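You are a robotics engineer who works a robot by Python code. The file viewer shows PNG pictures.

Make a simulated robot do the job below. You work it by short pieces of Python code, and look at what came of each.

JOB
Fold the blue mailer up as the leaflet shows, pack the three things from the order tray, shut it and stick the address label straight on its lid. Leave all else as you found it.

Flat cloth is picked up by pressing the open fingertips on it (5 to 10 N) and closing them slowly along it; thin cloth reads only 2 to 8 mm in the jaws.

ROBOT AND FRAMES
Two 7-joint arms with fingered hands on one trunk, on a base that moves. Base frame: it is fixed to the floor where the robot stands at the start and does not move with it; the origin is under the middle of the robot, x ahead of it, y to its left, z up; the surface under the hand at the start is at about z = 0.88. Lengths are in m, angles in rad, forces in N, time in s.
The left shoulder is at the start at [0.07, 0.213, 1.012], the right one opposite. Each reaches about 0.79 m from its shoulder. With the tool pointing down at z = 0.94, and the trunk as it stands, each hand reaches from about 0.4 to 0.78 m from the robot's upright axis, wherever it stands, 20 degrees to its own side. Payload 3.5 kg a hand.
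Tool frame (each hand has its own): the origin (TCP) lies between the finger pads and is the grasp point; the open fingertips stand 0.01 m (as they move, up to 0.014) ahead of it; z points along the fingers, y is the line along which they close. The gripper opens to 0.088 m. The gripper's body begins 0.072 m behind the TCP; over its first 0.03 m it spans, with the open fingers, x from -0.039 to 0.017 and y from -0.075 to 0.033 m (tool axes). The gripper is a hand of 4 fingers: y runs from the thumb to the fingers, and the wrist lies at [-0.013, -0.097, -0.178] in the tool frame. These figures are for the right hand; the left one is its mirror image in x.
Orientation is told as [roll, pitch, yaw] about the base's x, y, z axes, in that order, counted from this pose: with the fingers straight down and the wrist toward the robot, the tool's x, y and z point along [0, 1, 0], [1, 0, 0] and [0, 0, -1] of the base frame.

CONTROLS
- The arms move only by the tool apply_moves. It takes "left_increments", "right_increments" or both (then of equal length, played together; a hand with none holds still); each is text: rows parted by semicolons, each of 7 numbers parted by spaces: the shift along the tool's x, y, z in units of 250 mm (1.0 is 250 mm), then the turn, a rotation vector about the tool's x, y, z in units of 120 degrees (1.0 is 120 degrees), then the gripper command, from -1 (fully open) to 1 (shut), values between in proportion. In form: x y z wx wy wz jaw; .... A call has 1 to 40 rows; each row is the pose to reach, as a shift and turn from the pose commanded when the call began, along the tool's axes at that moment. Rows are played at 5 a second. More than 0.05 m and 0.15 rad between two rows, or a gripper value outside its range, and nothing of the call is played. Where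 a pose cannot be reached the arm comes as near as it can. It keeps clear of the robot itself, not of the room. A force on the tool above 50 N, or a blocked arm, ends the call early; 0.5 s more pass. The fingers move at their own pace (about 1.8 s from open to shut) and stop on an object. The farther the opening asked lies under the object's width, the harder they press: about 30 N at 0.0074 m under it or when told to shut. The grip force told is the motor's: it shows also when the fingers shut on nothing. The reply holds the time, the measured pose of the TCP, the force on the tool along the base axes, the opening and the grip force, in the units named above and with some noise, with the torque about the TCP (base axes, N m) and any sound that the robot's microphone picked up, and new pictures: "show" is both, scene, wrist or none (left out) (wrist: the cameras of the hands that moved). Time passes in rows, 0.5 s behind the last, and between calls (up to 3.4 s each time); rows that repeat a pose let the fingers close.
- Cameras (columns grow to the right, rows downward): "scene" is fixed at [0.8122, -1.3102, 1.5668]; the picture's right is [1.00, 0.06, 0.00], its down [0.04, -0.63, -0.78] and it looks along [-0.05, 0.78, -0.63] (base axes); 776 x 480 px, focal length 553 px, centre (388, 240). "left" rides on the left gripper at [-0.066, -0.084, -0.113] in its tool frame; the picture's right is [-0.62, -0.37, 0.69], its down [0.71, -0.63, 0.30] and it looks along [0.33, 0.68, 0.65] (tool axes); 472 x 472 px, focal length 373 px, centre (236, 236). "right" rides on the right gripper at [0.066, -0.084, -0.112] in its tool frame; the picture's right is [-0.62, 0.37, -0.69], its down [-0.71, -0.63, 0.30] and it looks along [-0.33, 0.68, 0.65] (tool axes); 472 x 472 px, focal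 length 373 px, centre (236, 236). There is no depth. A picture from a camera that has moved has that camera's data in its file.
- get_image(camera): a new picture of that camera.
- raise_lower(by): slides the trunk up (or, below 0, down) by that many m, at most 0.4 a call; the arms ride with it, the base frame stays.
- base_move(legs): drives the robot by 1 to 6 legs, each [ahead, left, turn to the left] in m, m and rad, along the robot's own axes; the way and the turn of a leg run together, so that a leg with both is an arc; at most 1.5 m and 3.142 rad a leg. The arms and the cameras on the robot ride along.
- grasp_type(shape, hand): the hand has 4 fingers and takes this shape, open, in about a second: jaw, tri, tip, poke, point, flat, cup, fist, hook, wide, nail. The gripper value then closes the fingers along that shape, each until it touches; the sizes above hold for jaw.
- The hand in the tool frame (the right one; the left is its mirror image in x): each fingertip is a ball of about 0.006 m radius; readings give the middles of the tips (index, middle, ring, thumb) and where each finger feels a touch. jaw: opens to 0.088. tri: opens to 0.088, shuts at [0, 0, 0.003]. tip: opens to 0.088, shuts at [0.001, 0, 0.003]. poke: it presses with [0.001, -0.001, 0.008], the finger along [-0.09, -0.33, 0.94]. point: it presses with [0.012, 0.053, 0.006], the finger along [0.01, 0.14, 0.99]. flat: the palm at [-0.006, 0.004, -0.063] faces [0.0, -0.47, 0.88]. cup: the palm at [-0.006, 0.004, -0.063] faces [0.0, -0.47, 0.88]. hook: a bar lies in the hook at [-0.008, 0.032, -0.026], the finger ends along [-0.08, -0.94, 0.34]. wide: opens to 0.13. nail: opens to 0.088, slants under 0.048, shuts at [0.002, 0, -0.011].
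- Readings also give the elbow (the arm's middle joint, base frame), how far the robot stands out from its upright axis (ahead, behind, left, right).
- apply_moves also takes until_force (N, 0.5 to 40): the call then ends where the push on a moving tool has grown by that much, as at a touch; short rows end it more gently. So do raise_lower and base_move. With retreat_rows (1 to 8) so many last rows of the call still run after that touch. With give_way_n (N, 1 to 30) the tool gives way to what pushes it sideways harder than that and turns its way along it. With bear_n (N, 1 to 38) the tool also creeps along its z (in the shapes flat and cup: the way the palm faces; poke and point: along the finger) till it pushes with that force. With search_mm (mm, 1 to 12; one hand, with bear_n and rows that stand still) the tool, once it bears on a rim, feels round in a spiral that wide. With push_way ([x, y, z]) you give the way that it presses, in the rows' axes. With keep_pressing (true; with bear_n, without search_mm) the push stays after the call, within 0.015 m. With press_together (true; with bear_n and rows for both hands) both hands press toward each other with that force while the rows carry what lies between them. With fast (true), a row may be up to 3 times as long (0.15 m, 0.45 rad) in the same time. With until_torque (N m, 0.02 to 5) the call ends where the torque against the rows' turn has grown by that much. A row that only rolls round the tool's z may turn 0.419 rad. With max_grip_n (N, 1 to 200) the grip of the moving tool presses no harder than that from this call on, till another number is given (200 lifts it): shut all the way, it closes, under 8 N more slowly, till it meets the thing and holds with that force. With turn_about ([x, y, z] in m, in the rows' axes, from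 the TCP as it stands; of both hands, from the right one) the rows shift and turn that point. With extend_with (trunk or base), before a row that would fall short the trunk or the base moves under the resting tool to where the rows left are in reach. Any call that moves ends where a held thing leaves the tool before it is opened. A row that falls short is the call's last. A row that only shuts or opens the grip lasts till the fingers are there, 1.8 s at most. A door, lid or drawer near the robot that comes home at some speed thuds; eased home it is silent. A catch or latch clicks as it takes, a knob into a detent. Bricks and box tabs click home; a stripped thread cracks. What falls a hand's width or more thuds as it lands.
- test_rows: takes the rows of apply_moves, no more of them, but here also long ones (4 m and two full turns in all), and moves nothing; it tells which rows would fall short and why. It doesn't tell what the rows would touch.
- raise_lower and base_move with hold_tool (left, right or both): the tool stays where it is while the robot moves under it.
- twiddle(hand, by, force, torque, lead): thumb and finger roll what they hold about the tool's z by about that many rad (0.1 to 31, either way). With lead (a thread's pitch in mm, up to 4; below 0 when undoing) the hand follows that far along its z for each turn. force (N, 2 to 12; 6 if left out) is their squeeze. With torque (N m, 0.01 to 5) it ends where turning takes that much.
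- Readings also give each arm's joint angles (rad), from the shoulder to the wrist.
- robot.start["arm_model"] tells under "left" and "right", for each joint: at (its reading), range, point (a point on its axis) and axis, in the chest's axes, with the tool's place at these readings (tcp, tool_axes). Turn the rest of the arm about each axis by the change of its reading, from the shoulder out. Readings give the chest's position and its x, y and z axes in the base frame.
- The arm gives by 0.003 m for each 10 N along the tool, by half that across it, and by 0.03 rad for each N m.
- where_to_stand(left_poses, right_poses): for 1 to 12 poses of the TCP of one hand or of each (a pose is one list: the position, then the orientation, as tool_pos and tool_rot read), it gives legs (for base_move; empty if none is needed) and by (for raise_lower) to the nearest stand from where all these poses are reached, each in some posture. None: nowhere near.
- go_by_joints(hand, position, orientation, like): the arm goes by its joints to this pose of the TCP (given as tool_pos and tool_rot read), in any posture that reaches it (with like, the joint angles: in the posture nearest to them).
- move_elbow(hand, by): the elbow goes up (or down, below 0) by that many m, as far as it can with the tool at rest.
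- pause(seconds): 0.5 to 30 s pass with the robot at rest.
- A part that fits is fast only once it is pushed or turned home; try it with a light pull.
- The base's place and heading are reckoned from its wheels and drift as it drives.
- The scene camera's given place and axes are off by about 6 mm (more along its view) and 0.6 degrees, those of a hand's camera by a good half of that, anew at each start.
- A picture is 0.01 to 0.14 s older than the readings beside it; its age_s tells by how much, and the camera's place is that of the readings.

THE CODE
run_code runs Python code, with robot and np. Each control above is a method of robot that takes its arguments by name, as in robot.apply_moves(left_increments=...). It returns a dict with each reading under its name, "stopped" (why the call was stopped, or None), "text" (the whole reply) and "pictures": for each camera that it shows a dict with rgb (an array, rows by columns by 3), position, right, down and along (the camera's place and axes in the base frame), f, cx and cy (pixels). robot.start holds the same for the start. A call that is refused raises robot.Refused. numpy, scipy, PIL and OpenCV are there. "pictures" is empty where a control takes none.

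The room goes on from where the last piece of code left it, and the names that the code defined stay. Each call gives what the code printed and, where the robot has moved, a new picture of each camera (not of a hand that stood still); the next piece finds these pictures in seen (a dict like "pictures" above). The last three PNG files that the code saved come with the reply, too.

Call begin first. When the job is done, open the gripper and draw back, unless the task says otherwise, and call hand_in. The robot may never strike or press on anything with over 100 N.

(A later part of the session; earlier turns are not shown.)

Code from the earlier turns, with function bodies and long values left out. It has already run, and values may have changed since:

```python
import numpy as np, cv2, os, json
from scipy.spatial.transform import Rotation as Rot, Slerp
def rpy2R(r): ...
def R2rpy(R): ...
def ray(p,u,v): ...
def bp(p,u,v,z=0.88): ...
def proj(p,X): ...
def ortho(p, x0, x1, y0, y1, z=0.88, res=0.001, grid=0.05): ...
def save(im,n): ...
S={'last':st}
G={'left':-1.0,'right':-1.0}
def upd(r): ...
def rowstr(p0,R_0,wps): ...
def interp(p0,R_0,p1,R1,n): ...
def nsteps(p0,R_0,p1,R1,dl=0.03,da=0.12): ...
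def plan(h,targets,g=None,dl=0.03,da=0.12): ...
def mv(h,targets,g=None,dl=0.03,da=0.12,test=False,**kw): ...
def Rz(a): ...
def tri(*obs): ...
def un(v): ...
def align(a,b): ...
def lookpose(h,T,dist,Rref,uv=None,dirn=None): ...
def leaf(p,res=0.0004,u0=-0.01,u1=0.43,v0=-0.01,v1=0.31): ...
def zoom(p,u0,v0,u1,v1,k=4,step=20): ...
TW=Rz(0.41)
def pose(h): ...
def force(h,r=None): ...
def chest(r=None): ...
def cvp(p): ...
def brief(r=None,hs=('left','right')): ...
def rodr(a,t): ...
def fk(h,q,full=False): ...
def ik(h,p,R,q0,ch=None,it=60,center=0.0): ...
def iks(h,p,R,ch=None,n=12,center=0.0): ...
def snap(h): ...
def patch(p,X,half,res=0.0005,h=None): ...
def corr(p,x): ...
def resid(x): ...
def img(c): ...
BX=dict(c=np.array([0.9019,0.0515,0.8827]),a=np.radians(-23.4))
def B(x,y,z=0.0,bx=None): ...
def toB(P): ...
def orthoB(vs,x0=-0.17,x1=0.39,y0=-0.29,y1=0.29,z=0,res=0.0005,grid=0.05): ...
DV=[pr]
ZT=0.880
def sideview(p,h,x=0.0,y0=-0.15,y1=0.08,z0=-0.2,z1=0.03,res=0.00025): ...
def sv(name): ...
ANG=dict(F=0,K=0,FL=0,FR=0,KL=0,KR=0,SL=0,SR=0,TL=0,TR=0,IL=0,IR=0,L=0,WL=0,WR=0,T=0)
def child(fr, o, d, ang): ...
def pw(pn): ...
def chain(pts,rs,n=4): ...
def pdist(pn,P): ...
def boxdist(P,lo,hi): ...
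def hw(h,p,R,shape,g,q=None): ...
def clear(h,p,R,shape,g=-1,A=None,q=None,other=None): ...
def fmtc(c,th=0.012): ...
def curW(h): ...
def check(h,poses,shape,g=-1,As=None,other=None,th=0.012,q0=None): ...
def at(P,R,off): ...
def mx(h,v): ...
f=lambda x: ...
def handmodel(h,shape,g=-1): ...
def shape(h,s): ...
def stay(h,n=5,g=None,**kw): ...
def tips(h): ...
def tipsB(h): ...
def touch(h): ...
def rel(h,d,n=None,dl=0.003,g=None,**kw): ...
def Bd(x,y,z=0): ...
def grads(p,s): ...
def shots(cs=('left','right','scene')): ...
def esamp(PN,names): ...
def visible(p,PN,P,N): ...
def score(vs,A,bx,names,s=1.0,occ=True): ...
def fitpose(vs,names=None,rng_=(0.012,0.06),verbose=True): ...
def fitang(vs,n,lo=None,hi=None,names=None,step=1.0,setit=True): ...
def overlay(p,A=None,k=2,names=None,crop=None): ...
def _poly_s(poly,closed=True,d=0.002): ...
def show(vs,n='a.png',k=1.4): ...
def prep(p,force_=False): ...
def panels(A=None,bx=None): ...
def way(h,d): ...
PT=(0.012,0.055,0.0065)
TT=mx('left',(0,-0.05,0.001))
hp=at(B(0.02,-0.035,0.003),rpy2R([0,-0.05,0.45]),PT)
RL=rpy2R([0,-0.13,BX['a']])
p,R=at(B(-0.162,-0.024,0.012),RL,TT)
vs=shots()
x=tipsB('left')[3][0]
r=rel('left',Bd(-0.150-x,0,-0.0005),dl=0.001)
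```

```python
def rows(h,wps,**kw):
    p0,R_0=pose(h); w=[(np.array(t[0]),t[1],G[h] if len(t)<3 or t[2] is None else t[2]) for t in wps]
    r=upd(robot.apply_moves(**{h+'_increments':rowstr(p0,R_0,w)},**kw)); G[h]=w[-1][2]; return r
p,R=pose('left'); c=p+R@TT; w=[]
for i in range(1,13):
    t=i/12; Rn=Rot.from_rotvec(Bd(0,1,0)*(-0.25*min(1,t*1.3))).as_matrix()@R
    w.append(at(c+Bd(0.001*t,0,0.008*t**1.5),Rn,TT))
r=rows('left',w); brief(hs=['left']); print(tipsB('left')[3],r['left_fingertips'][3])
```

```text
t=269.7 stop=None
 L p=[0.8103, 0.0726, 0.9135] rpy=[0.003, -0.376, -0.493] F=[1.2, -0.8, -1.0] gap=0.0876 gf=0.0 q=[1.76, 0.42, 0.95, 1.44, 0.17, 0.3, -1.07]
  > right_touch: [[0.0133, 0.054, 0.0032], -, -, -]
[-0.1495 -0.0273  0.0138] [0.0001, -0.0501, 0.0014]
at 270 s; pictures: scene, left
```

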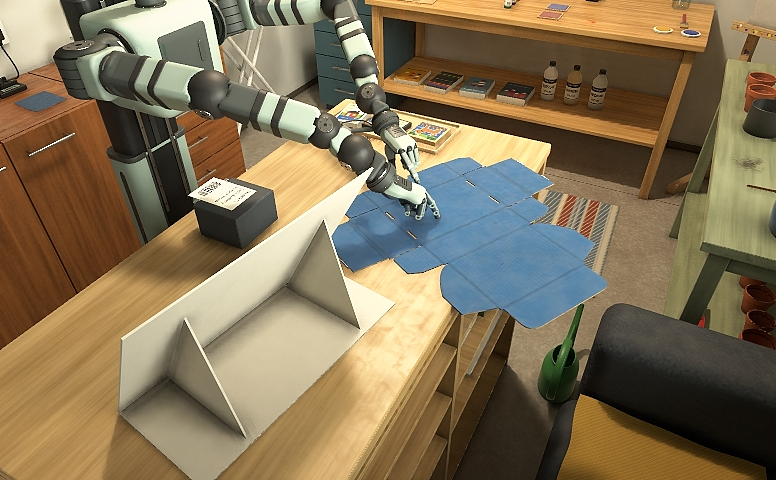

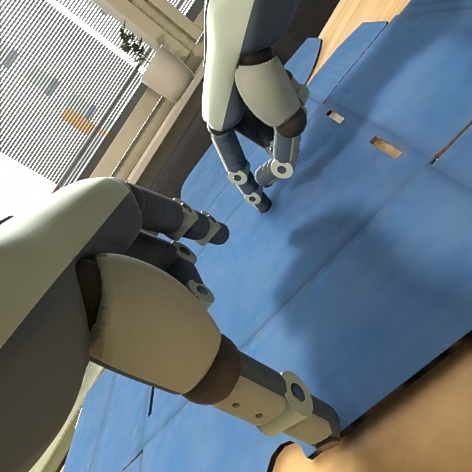

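```python
vs=shots(); fitpose(vs,rng_=(0.004,0.02)); fitang(vs,'F',-3,15,setit=False); print()
rel('left',Bd(-0.02,0.06,0.05),dl=0.02); shape('left','point')
rel('right',[0,0,0.05],dl=0.02)
a=BX['a']
hl=at(B(-0.105,0.0,0.003),rpy2R([0,0.0,a-0.1]),mx('left',PT))
q=check('left',[hl],'point',th=0.02); oth=hw('left',hl[0],hl[1],'point',-1,q)
PI=np.array([0.011,0.054,0.0])
RR=rpy2R([0,-0.12,a+np.pi/2])
ps_=[at(B(-0.105,-0.116-0.08*np.cos(t),0.006+0.06*np.sin(t)),RR,PI) for t in np.radians([0,30,60,90,120])]
q=check('right',ps_,'point',other=oth,th=0.03); print(ps_[0][0])
```

```text
box [0.9162 0.0479 0.88  ] a=-28.21 score 760
F=-2.5 (46/30); 
0 ok  [1.8, 0.4, 0.9, 1.3, 0.5, -0.1, -1.1] index/F:-1 index/table:2 thumb/F:19
0 ok  [2.0, 0.6, 0.5, 1.5, -0.1, -0.4, -1.4] index/table:-1 index/FR:2 cam/disp:12 thumb/table:14 mid/IR:18 index/SR:21 mid/table:22 index/TR:25 index/IR:25
1 ok  [2.0, 0.6, 0.5, 1.5, -0.0, -0.4, -1.4] index/FR:26 index/table:29
2 ok  [2.0, 0.5, 0.6, 1.5, -0.0, -0.4, -1.3] 
3 ok  [2.0, 0.4, 0.6, 1.4, 0.0, -0.4, -1.3] 
4 ok  [1.9, 0.3, 0.7, 1.2, 0.1, -0.5, -1.2] 
[ 0.71539229 -0.1276348   0.87953554]
at 274 s; pictures: scene, right, left
```

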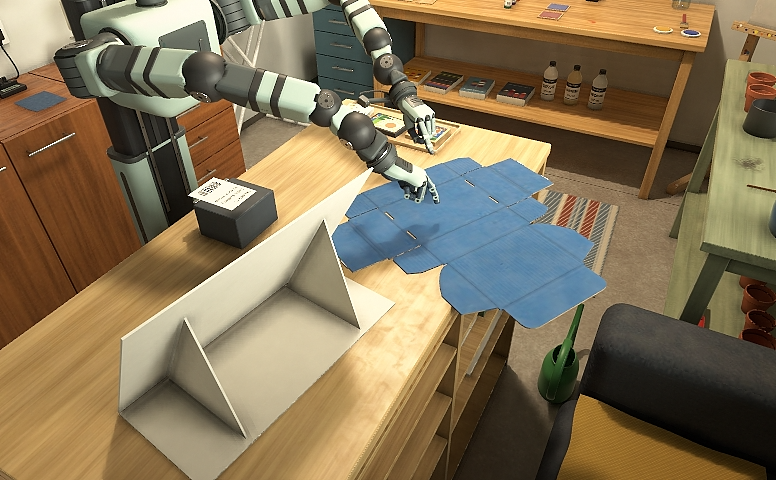

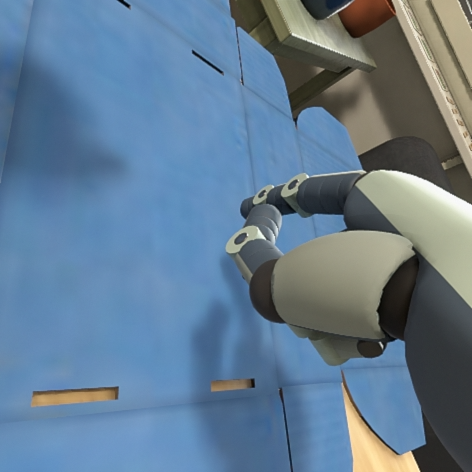

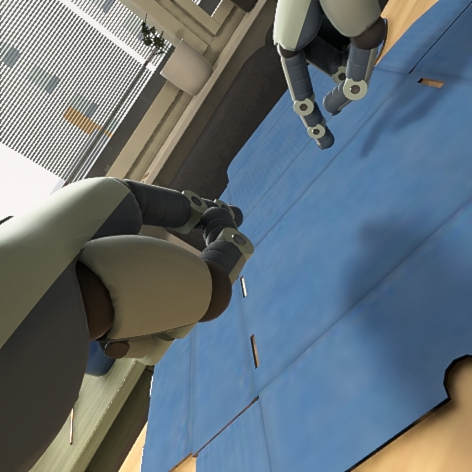

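```python
ps=vs[2]; d0=DV[0]
save(zoom(ps,180,165,290,255,k=8,step=10),'a.png')
save(zoom(d0,0,110,260,370,k=4,step=20),'b.png')
```

```text
at 274 s; pictures: a.png, b.png
```

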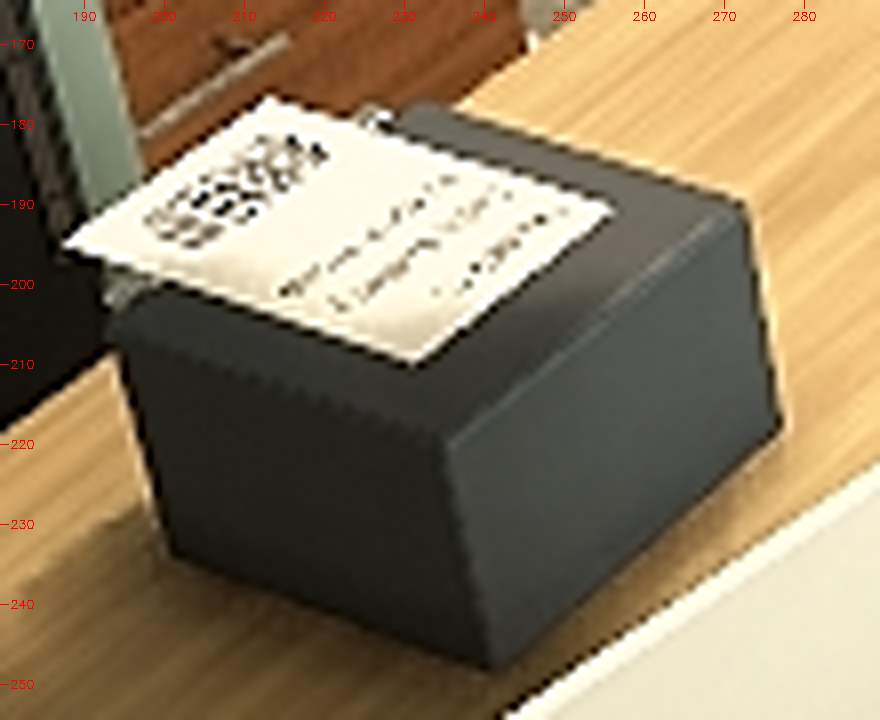

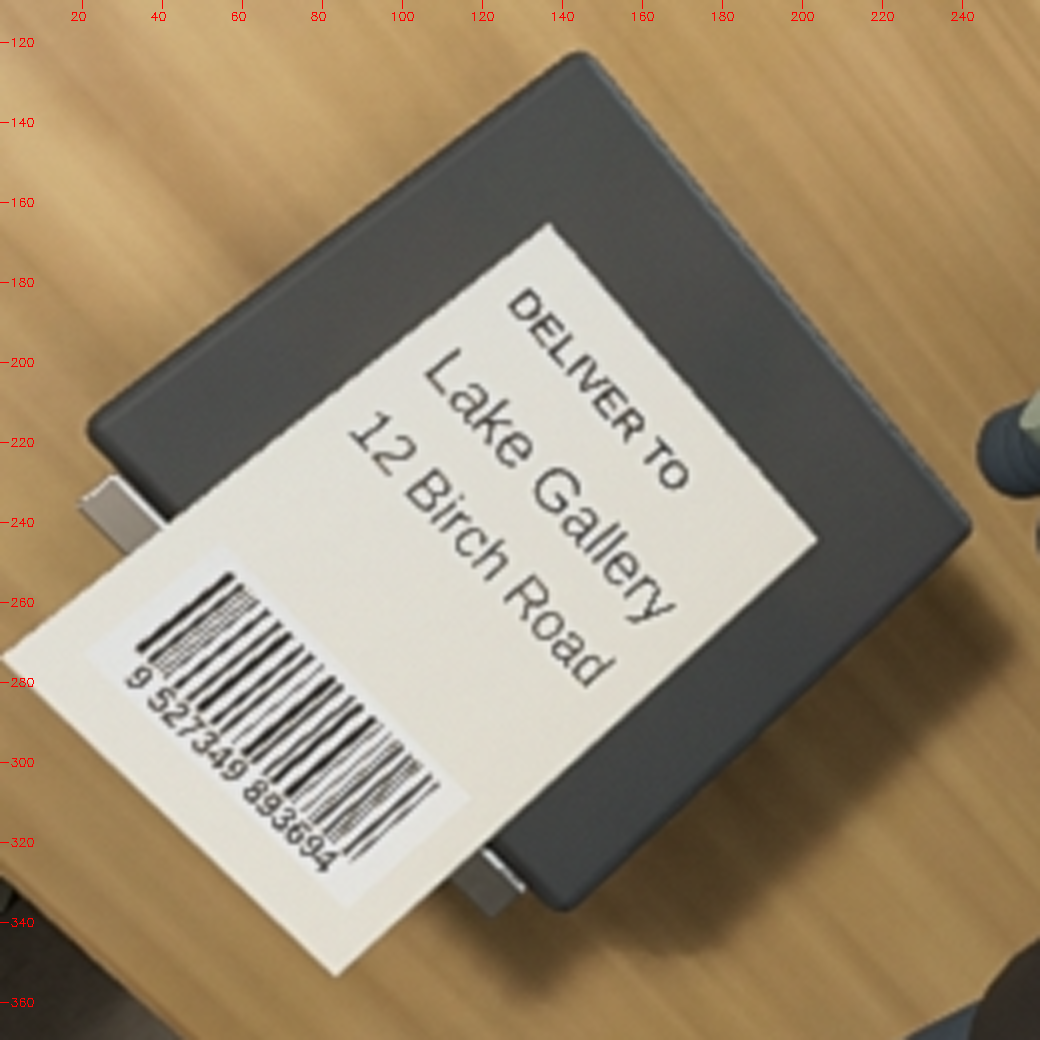

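```python
for a_,b_ in (((256.5,190.5),(136.5,165)),((231.5,210.3),(203.7,244)),((187,195),(83.3,353.5)),((213.3,176.3),(0,273.5)),((273,189.5),(144.5,122)),((235.5,220),(242.5,241))):
    print(tri((ps,*a_),(d0,*b_)))
print(bp(ps,241.5,249,ZT),bp(ps,277.5,218.5,ZT),bp(ps,201,234,ZT))
```

```text
(array([ 0.5937995 , -0.16853394,  0.95304234]), [[0.3, -0.1], [0.0, 0.8]])
(array([ 0.59393307, -0.24585872,  0.95208872]), [[0.3, -0.0], [-0.0, 0.6]])
(array([ 0.477654  , -0.2460308 ,  0.95194377]), [[0.3, 0.0], [-0.1, 0.8]])
(array([ 0.4785612 , -0.16889777,  0.95407521]), [[0.3, -0.0], [-0.1, 0.8]])
(array([ 0.61960126, -0.14797382,  0.9512722 ]), [[0.2, -0.1], [0.0, 0.6]])
(array([ 0.62030837, -0.26584428,  0.95060014]), [[0.2, -0.0], [0.0, 0.3]])
[ 0.62037761 -0.26754231  0.88      ] [ 0.62154269 -0.15148688  0.88      ] [ 0.51420841 -0.26808196  0.88      ]
at 274 s; pictures: none, as the robot has not moved
```

```python
mv('right',[(ps_[0][0]+[0.03,0.0,0.10],rpy2R([0,-0.1,0.7])),(ps_[0][0]+Bd(0,-0.004,0.03),RR)],dl=0.025)
mv('left',[(hl[0]+[0,0,0.03],hl[1]),(hl[0]+[0,0,0.004],hl[1])],dl=0.015)
r=stay('left',10,bear_n=10,keep_pressing=True); print(tipsB('left')[0])
p,R=at(B(-0.105,-0.202,0.012),RR,PI); mv('right',[(p,R)],dl=0.01)
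vs=shots(); fitpose(vs,rng_=(0.003,0.02)); show(vs)
r=rel('right',[0,0,-0.009],dl=0.001,until_force=1.5); brief(hs=['right']); print(tipsB('right')[0])
r=rel('right',Bd(0,0.014,0.0003),dl=0.001,until_force=3); brief(hs=['right']); print(tipsB('right')[0],r['right_fingertips'][0])
```

```text
[-0.1015  0.0004  0.0073]
box [0.9154 0.0497 0.88  ] a=-28.00 score 770
t=286.5 stop=stopped in row 10 (right hand): the force on the tool changed by as much as was asked; the commanded pose now lies on the row's line, as far along as the tool got
 R p=[0.7118, -0.134, 0.8779] rpy=[0.001, -0.122, 1.079] F=[-0.7, -0.5, 1.5] gap=0.0807 gf=0.1 q=[1.98, 0.6, 0.52, 1.54, -0.06, -0.36, -1.43]
  > left_touch: [[-0.0127, 0.0563, 0.0043], -, -, -]
  > right_touch: [[0.0126, 0.0528, 0.0032], -, -, -]
[-0.1061 -0.205   0.0059]
t=290.3 stop=stopped in row 15 (right hand): the force on the tool changed by as much as was asked; the commanded pose now lies on the row's line, as far along as the tool got
 R p=[0.7173, -0.1226, 0.8788] rpy=[0.002, -0.123, 1.078] F=[-2.1, -3.0, 2.0] gap=0.0807 gf=0.2 q=[1.97, 0.56, 0.53, 1.52, -0.06, -0.36, -1.4]
  > left_touch: [[-0.0125, 0.0567, 0.004], -, -, -]
  > right_touch: [[0.0085, 0.0535, 0.0056], -, -, -]
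[-0.1051 -0.1946  0.0046] [0.0114, 0.0508, 0.0005]
at 290 s; pictures: scene, right, left, a.png
```

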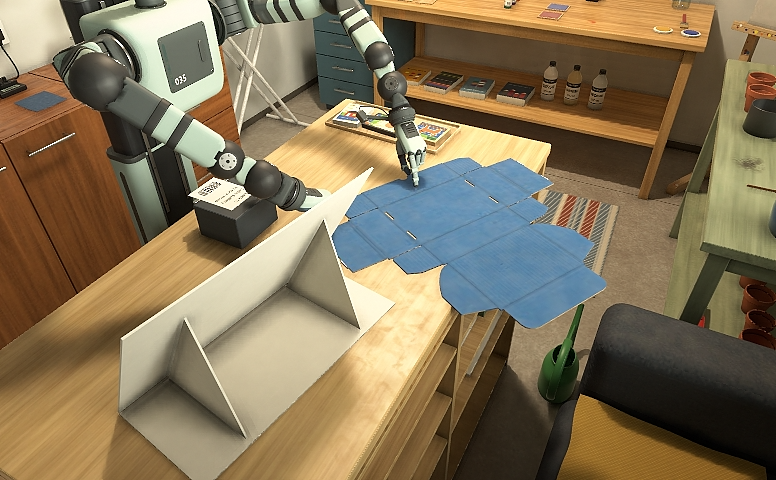

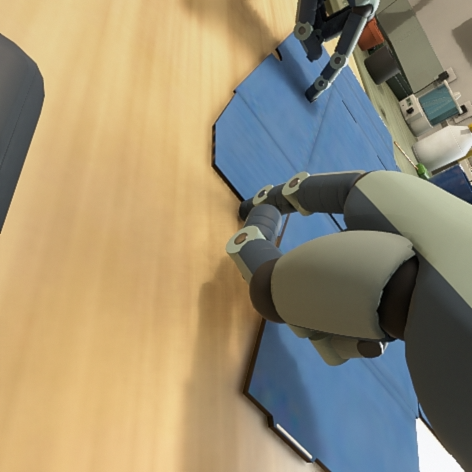

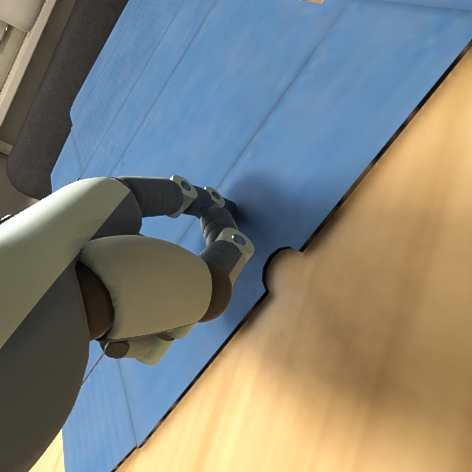

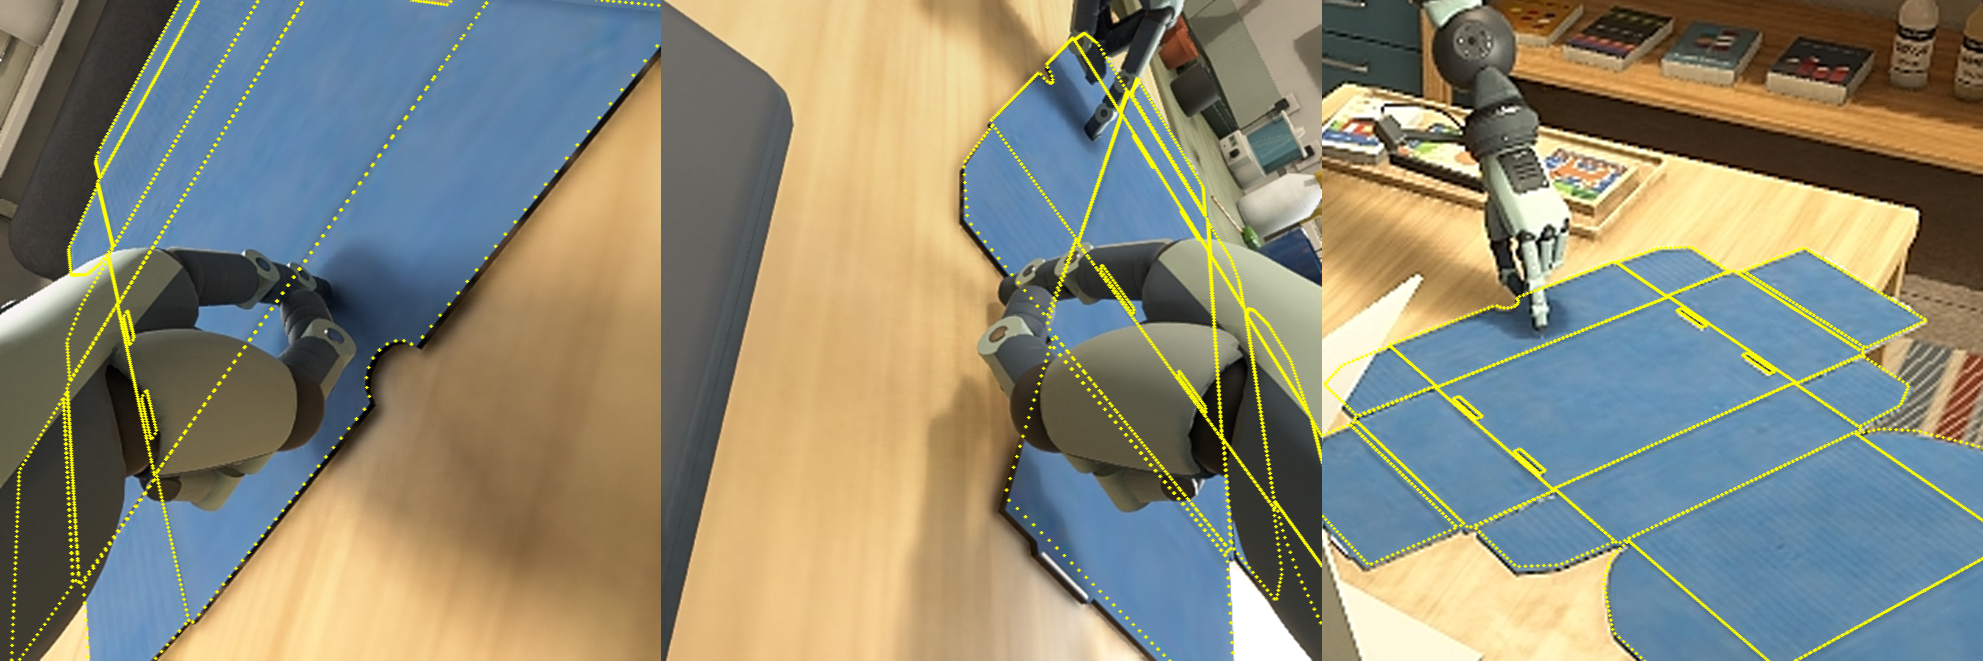

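```python
r=rel('right',Bd(0,0.003,0.009),dl=0.001); brief(hs=['right']); print(tipsB('right')[0],r['right_fingertips'][0])
```

```text
t=292.8 stop=None
 R p=[0.7171, -0.1219, 0.8869] rpy=[0.001, -0.118, 1.079] F=[-3.2, -4.7, 0.0] gap=0.0807 gf=0.1 q=[1.99, 0.56, 0.54, 1.52, -0.04, -0.37, -1.4]
  > left_touch: [[-0.0128, 0.055, 0.0047], -, -, -]
  > right_touch: [[0.0088, 0.0572, 0.0035], -, -, -]
[-0.1065 -0.1931  0.0133] [0.0122, 0.0519, -0.0003]
at 293 s; pictures: scene, right
```

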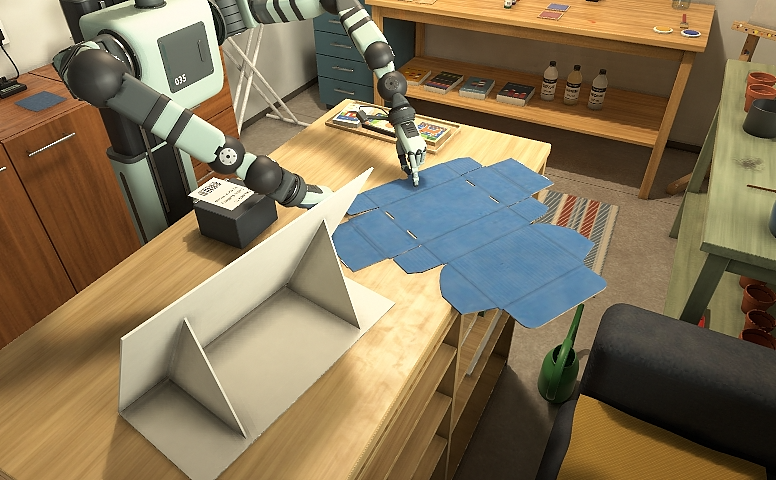

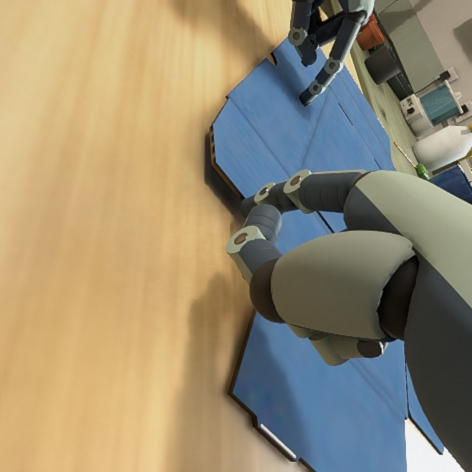

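```python
p,R=pose('right'); t0=np.radians(7); w=[]
for t in np.radians(np.arange(9,37,2)):
    rr=0.0705
    w.append((p+Bd(0,rr*(np.cos(t0)-np.cos(t))+0.0005,rr*(np.sin(t)-np.sin(t0))),R))
r=rows('right',w); brief(hs=['right']); print(tipsB('right')[0])
vs=shots(); fitang(vs,'FR',0,70); show(vs)
rel('right',Bd(0,-0.035,0.0),dl=0.005)
vs=shots(); fitang(vs,'FR',-2,70); show(vs,'b.png')
```

```text
t=296.1 stop=None
 R p=[0.7246, -0.1058, 0.9195] rpy=[-0.0, -0.121, 1.078] F=[-0.4, 0.2, 0.3] gap=0.0807 gf=0.0 q=[2.06, 0.54, 0.55, 1.53, -0.01, -0.4, -1.34]
  > left_touch: [[-0.0127, 0.0559, 0.0036], -, -, -]
[-0.1074 -0.1753  0.0461]
FR=-0.8 (31/11); FR=1.2 (34/12);
at 298 s; pictures: scene, right, a.png, b.png
```

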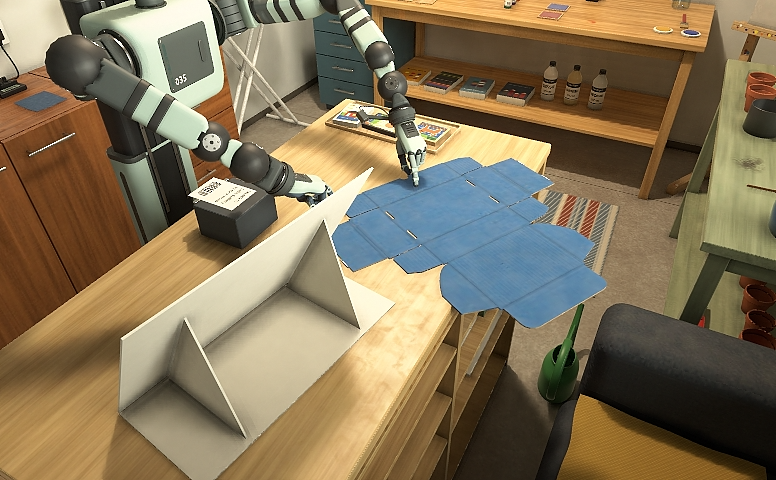

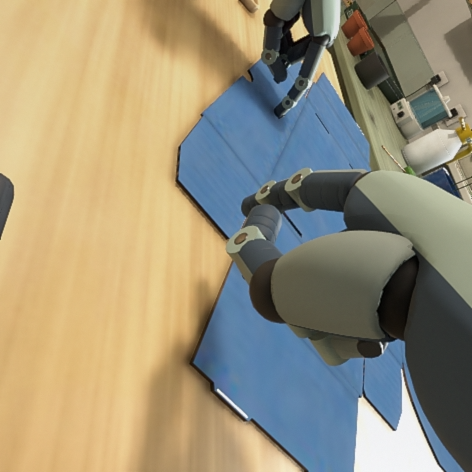

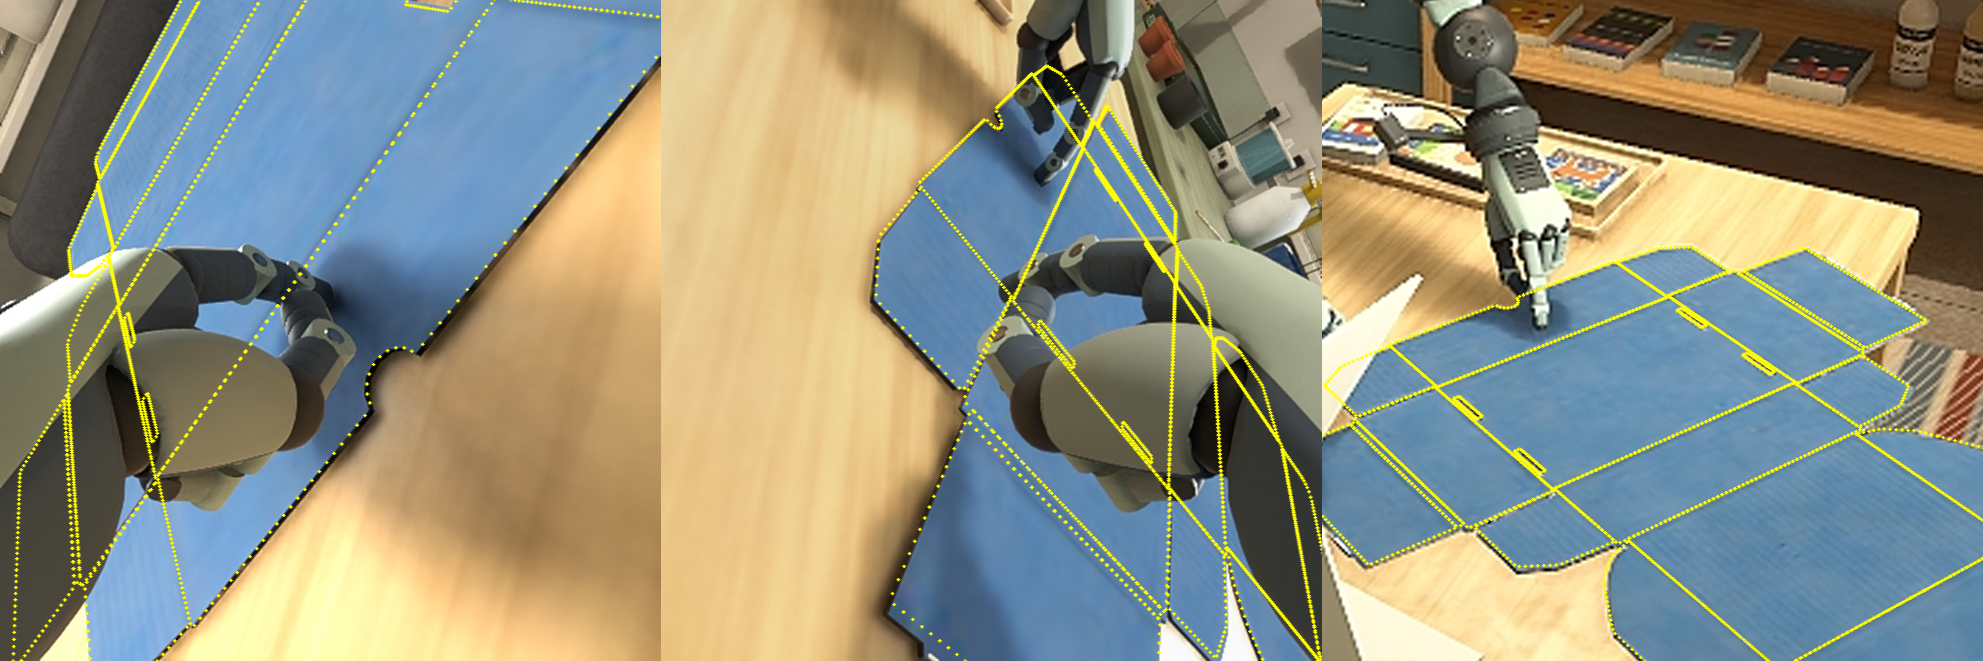

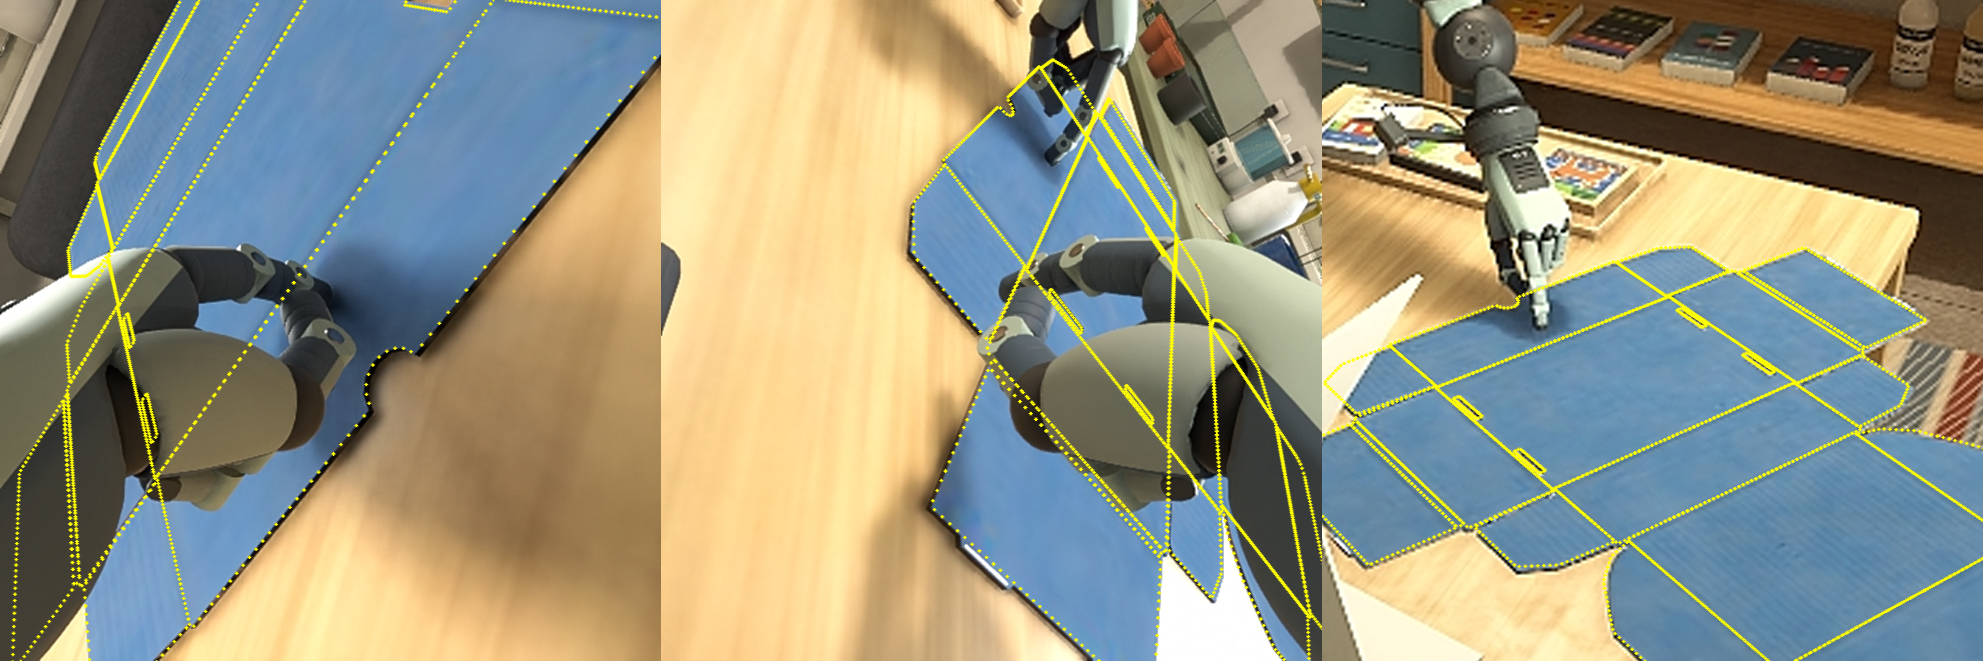

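```python
ANG['FR']=0
RR=rpy2R([0,0.04,BX['a']+np.pi/2])
p,R=at(B(-0.105,-0.200,0.011),RR,PI); mv('right',[(p+[0,0,0.01],R),(p,R)],dl=0.012)
r=rel('right',[0,0,-0.009],dl=0.001,until_force=1.5); print(tipsB('right')[0],touch('right'))
r=rel('right',Bd(0,0.016,0.0),dl=0.001,until_force=4.5); brief(hs=['right']); print(tipsB('right')[0],r['right_fingertips'][0])
def earstep(t0,t1,n,H=6):
    p,R=pose('right'); w=[]; t0,t1=np.radians([t0,t1])
    for t in np.linspace(t0,t1,n+1)[1:]: w.append((p+Bd(0,0.0705*(np.cos(t0)-np.cos(t)),0.0705*(np.sin(t)-np.sin(t0))),R))
    tm=(t0+t1)/2
    r=rows('right',w,bear_n=H,push_way=way('right',Bd(0,np.cos(tm),-np.sin(tm))))
    print(np.round(Rz(-BX['a'])@force('right'),1),tipsB('right')[0],r['right_fingertips'][0],touch('right')); return r
ims=[]
for t0,t1 in ((0,8),(8,16),(16,24),(24,32),(32,42)):
    r=earstep(t0,t1,4); ims.append(img('right')['rgb'][60:300,130:370])
    if touch('right') is None: break
save(np.hstack(ims),'a.png')
```

```text
[-0.1049 -0.2009  0.0045] right_touch: [[0.0117, 0.0522, 0.0053], -, -, -]
t=305.4 stop=stopped in row 15 (right hand): the force on the tool changed by as much as was asked; the commanded pose now lies on the row's line, as far along as the tool got
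 R p=[0.7189, -0.1202, 0.8872] rpy=[0.003, 0.039, 1.076] F=[-1.8, -3.5, 2.0] gap=0.0806 gf=0.1 q=[2.04, 0.44, 0.5, 1.48, 0.06, -0.42, -1.32]
  > left_touch: [[-0.0124, 0.0561, 0.0036], -, -, -]
  > right_touch: [[0.0096, 0.0545, 0.0029], -, -, -]
[-0.1058 -0.1923  0.0048] [0.0124, 0.0499, 0.0005]
[ 0.1 -6.2  0.7] [-0.1061 -0.1917  0.0128] [0.0108, 0.051, 0.0001] right_touch: [[0.009, 0.0561, 0.0016], -, -, -]
[-0.5  0.4  0.1] [-0.1065 -0.1828  0.0241] [0.0119, 0.053, -0.0013] None
at 308 s; pictures: scene, right, left, a.png
```

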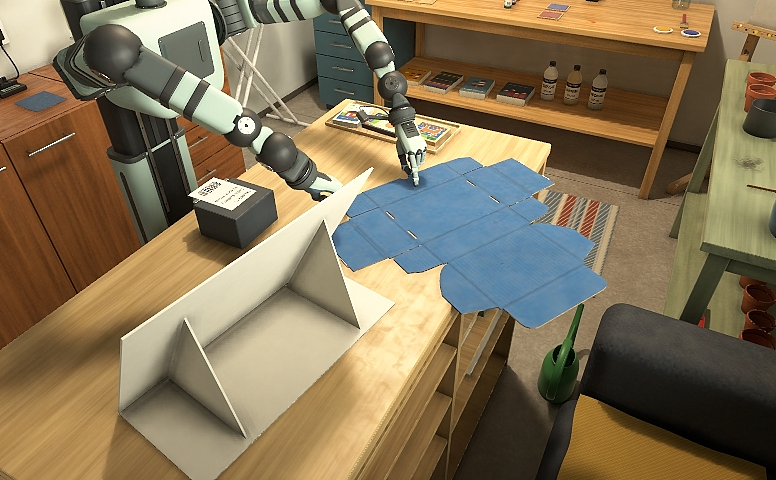

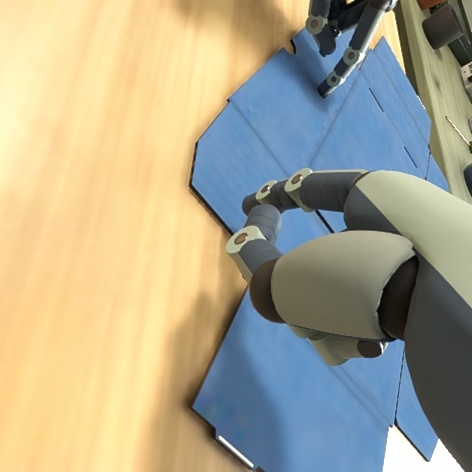

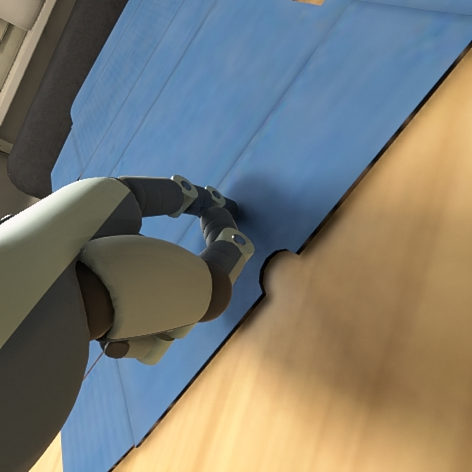

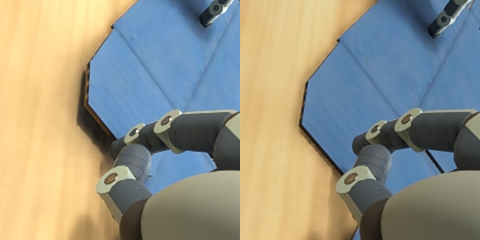

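```python
vs=shots(); fitpose(vs,rng_=(0.003,0.02))
def FB(h): return np.round(Rz(-BX['a'])@force(h),1)
def meanF(h):
    for l in S['last']['text'].split('\n'):
        if l.startswith(h+'_mean force'): return np.round(Rz(-BX['a'])@TW@np.array(json.loads(l.split(':')[1])),1)
def setnail():
    p,R=at(B(-0.105,-0.200,0.011),RR,PI); mv('right',[(p+[0,0,0.01],R),(p,R)],dl=0.012)
    r=rel('right',[0,0,-0.009],dl=0.001,until_force=1.5); print(tipsB('right')[0],touch('right'))
    r=rel('right',Bd(0,0.016,0.0),dl=0.001,until_force=3); print(FB('right'),tipsB('right')[0],r['right_fingertips'][0],touch('right'))
setnail()
def earstep(t0,t1,n,psi=0,dr=0):
    p,R=pose('right'); c=p+R@PI; w=[]; t0,t1=np.radians([t0,t1])
    for s in np.linspace(0,1,n+1)[1:]:
        t=t0+(t1-t0)*s; rr=0.0765
        w.append(at(c+Bd(0,rr*(np.cos(t0)-np.cos(t))+dr*s,rr*(np.sin(t)-np.sin(t0))),Rot.from_rotvec(Bd(1,0,0)*psi*s).as_matrix()@R,PI))
    r=rows('right',w+[w[-1]]*3)
    print(np.degrees(t1).round(),meanF('right'),tipsB('right')[0],r['right_fingertips'][0],touch('right')); return r
ims=[]
for t0,t1 in ((0,5),(5,10),(10,15),(15,20),(20,27),(27,35),(35,45)):
    r=earstep(t0,t1,3,psi=0.06); ims.append(img('right')['rgb'][60:300,130:370])
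    if touch('right') is None: break
save(np.hstack(ims),'a.png'); brief(hs=['right'])
```

```text
box [0.9137 0.0473 0.88  ] a=-28.41 score 852
[-0.1063 -0.203   0.0041] right_touch: [[0.0119, 0.0521, 0.005], -, -, -]
[-1.9 -2.9  0.9] [-0.1053 -0.1909  0.0039] [0.0104, 0.0508, 0.001] right_touch: [[0.0095, 0.0551, 0.0034], -, -, -]
5.0 [-0.7 -3.4  0. ] [-0.1069 -0.1875  0.01  ] [0.012, 0.0524, 0.0001] right_touch: [[0.0089, 0.0575, 0.0019], -, -, -]
10.0 [ 0.2 -3.9  0.2] [-0.1056 -0.1887  0.0164] [0.0111, 0.0511, 0.001] right_touch: [[0.0075, 0.0575, 0.0053], -, -, -]
15.0 [ 0.7 -4.2 -0. ] [-0.1049 -0.1871  0.0228] [0.0114, 0.0527, 0.0006] right_touch: [[0.0093, 0.0587, 0.0044], -, -, -]
20.0 [ 0.4 -5.7  1.2] [-0.1051 -0.1858  0.0294] [0.011, 0.0513, 0.0001] right_touch: [[0.0079, 0.0564, 0.0045], -, -, -]
27.0 [ 0.4 -6.7  3.6] [-0.1056 -0.1782  0.0428] [0.0119, 0.0553, -0.0009] right_touch: [[0.0092, 0.0597, 0.0028], -, -, -]
35.0 [ 0.1 -3.5  1.7] [-0.1063 -0.174   0.0496] [0.0125, 0.053, -0.0006] right_touch: [[0.0085, 0.0593, 0.0035], -, -, -]
45.0 [-0.1 -0.  -0. ] [-0.1063 -0.1647  0.0582] [0.0125, 0.053, -0.0006] None
t=327.0 stop=None
 R p=[0.7303, -0.0962, 0.918] rpy=[-0.002, -0.381, 1.088] F=[0.3, 0.6, -0.7] gap=0.0802 gf=0.0 q=[1.93, 0.65, 0.58, 1.54, -0.27, -0.34, -1.41]
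  > left_mean force: [0.39, 0.78, 10.5]
  > left_touch: [[-0.0132, 0.0553, 0.0045], -, -, -]
  > right_mean force: [-0.1, 0.05, -0.02]
at 327 s; pictures: scene, right, a.png
```

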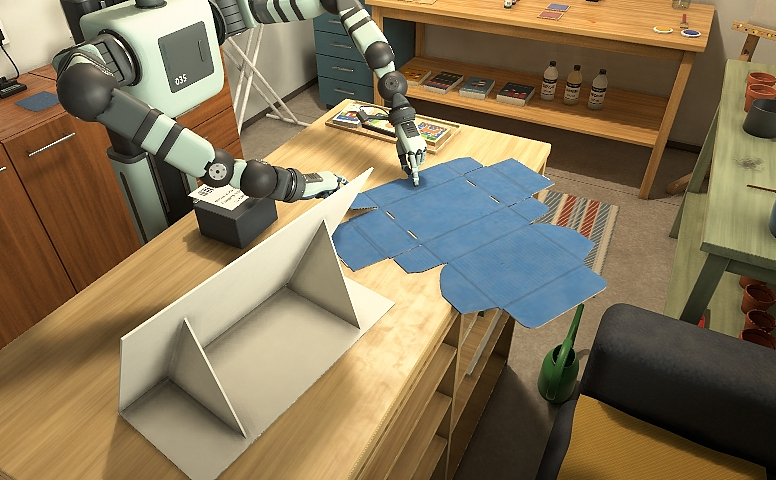

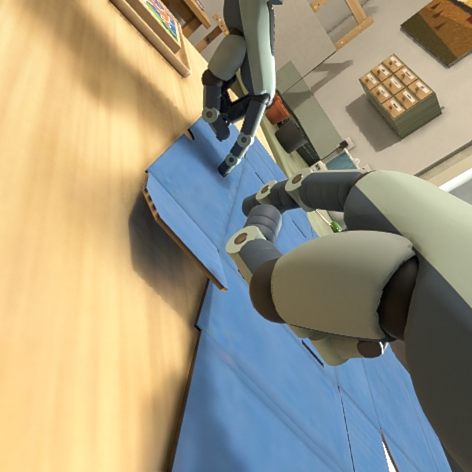

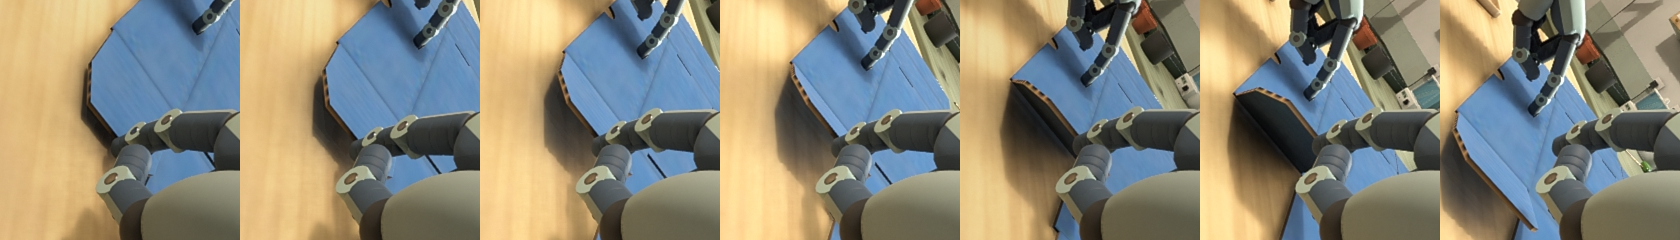

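```python
vs=shots(); fitpose(vs,names=[n for n in panels() if n!='FR'],rng_=(0.003,0.02)); fitang(vs,'FR',0,50); show(vs)
```

```text
box [0.9145 0.0487 0.88  ] a=-27.97 score 754
FR=19.5 (39/20);
at 327 s; pictures: a.png
```

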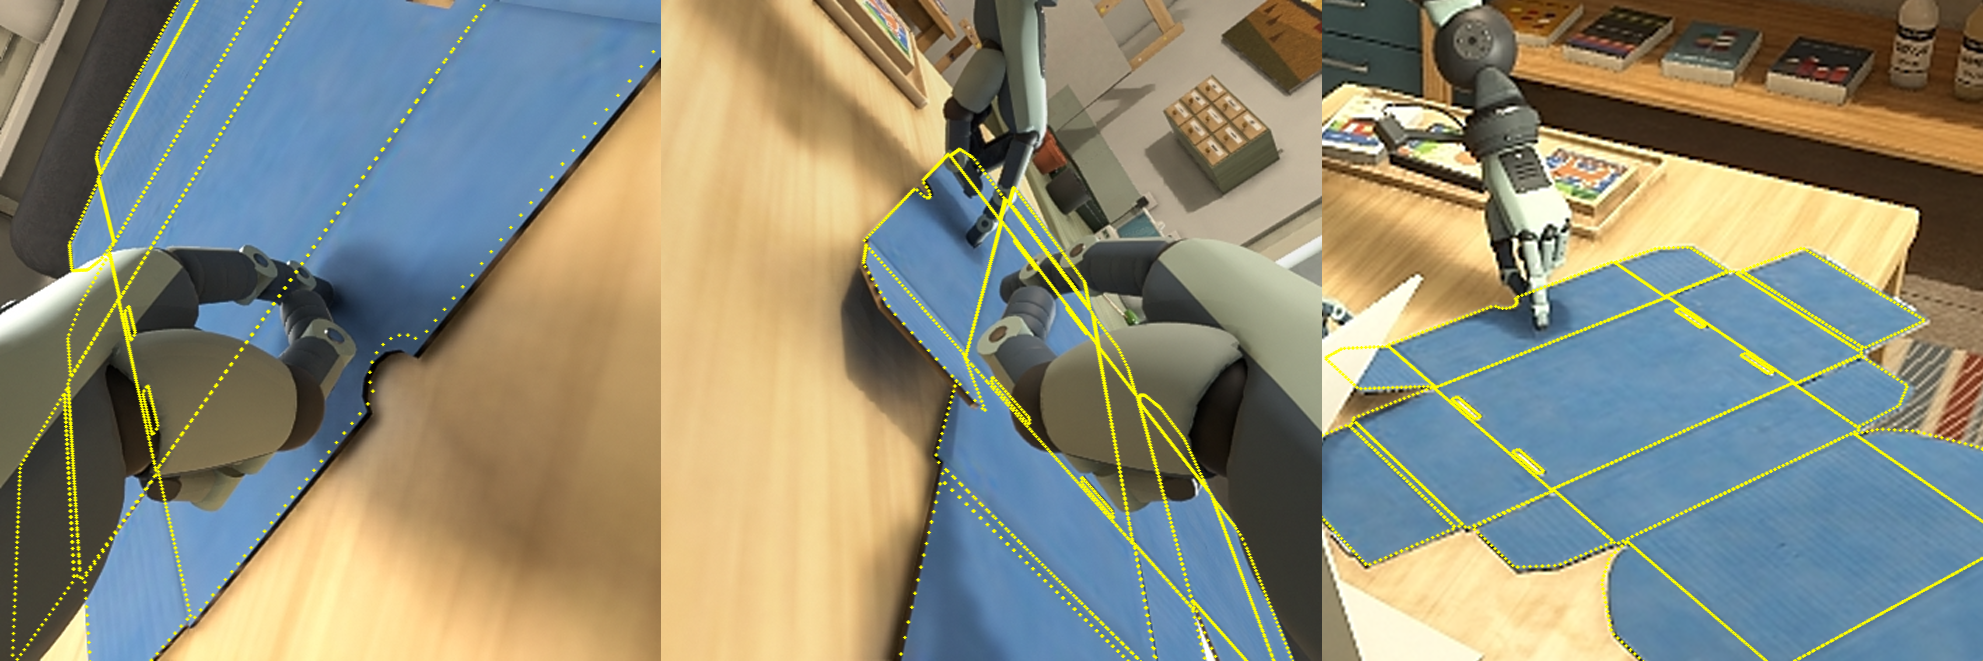

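```python
THR=np.array([0.001,-0.0287,-0.011])
a=BX['a']
mv('right',[(pose('right')[0]+Bd(-0.02,-0.02,0.04),rpy2R([0,-0.2,0.4]))]); shape('right','nail'); stay('right',6,g=0.0); print(S['last']['right_fingertips'])
rel('left',[0,0,0.02],dl=0.01)
hl=at(B(-0.015,0.05,0.003),rpy2R([0,0.0,-0.4]),mx('left',PT))
q=check('left',[hl]*3,'point',As=[dict(F=x) for x in (0,45,65)],th=0.02); oth=hw('left',hl[0],hl[1],'point',-1,q)
RT=rpy2R([0,-0.22,a+0.35])
path=[(-0.165,-0.16,0.008,0),(-0.135,-0.16,0.008,0),(-0.135,-0.15,0.014,3),(-0.135,-0.125,0.016,15),(-0.135,-0.09,0.016,22),(-0.122,-0.09,0.035,45),(-0.11,-0.09,0.046,62)]
check('right',[at(B(*t[:3]),RT,THR) for t in path],'nail',0.0,As=[dict(F=t[3]) for t in path],other=oth,th=0.02)
```

```text
[[-0.0001, 0.0281, -0.0115], [-0.0064, -0.0037, -0.0396], [-0.0207, -0.0058, -0.0468], [-0.0003, -0.0287, -0.0117]]
0 ok  [1.6, -0.0, 0.6, 0.4, 0.3, -0.5, -0.8] index/floor:-1 index/table:2 thumb/floor:19
1 ok  [1.6, -0.0, 0.6, 0.5, 0.3, -0.6, -0.8] index/floor:-1 index/table:2 thumb/floor:19
2 ok  [1.6, -0.0, 0.5, 0.5, 0.3, -0.6, -0.7] index/floor:-1 index/table:2 thumb/F:5 mid/F:14 palm/F:18 thumb/floor:19
0 ok  [1.9, 0.0, 0.9, 1.6, 1.0, 0.6, 0.2] mid/FR:1 index/FR:2 thumb/table:2 index/table:14 thumb/FR:15
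1 ok  [1.9, 0.1, 0.9, 1.5, 0.9, 0.5, 0.1] mid/FR:1 index/FR:2 thumb/FR:2 thumb/table:2 index/SR:12 index/table:14
2 ok  [1.9, 0.1, 0.9, 1.5, 1.0, 0.5, 0.0] thumb/FR:-4 thumb/table:8 mid/FR:9 index/FR:10 index/SR:18
3 ok  [1.8, 0.0, 1.0, 1.4, 1.0, 0.5, -0.0] thumb/FR:-2 thumb/F:3 thumb/table:10 mid/FR:13 index/F:16 index/FR:19 index/floor:20
4 ok  [1.8, -0.1, 1.0, 1.2, 1.0, 0.5, -0.1] thumb/F:-0 thumb/table:10 thumb/FR:13 index/F:15 mid/F:16 index/floor:20
5 ok  [1.8, -0.1, 1.1, 1.2, 1.0, 0.5, -0.2] thumb/F:2 thumb/FR:13
6 ok  [1.8, -0.0, 1.1, 1.1, 1.0, 0.4, -0.3] thumb/F:2 thumb/FR:16 mid/F:19
at 333 s; pictures: scene, right, left
```

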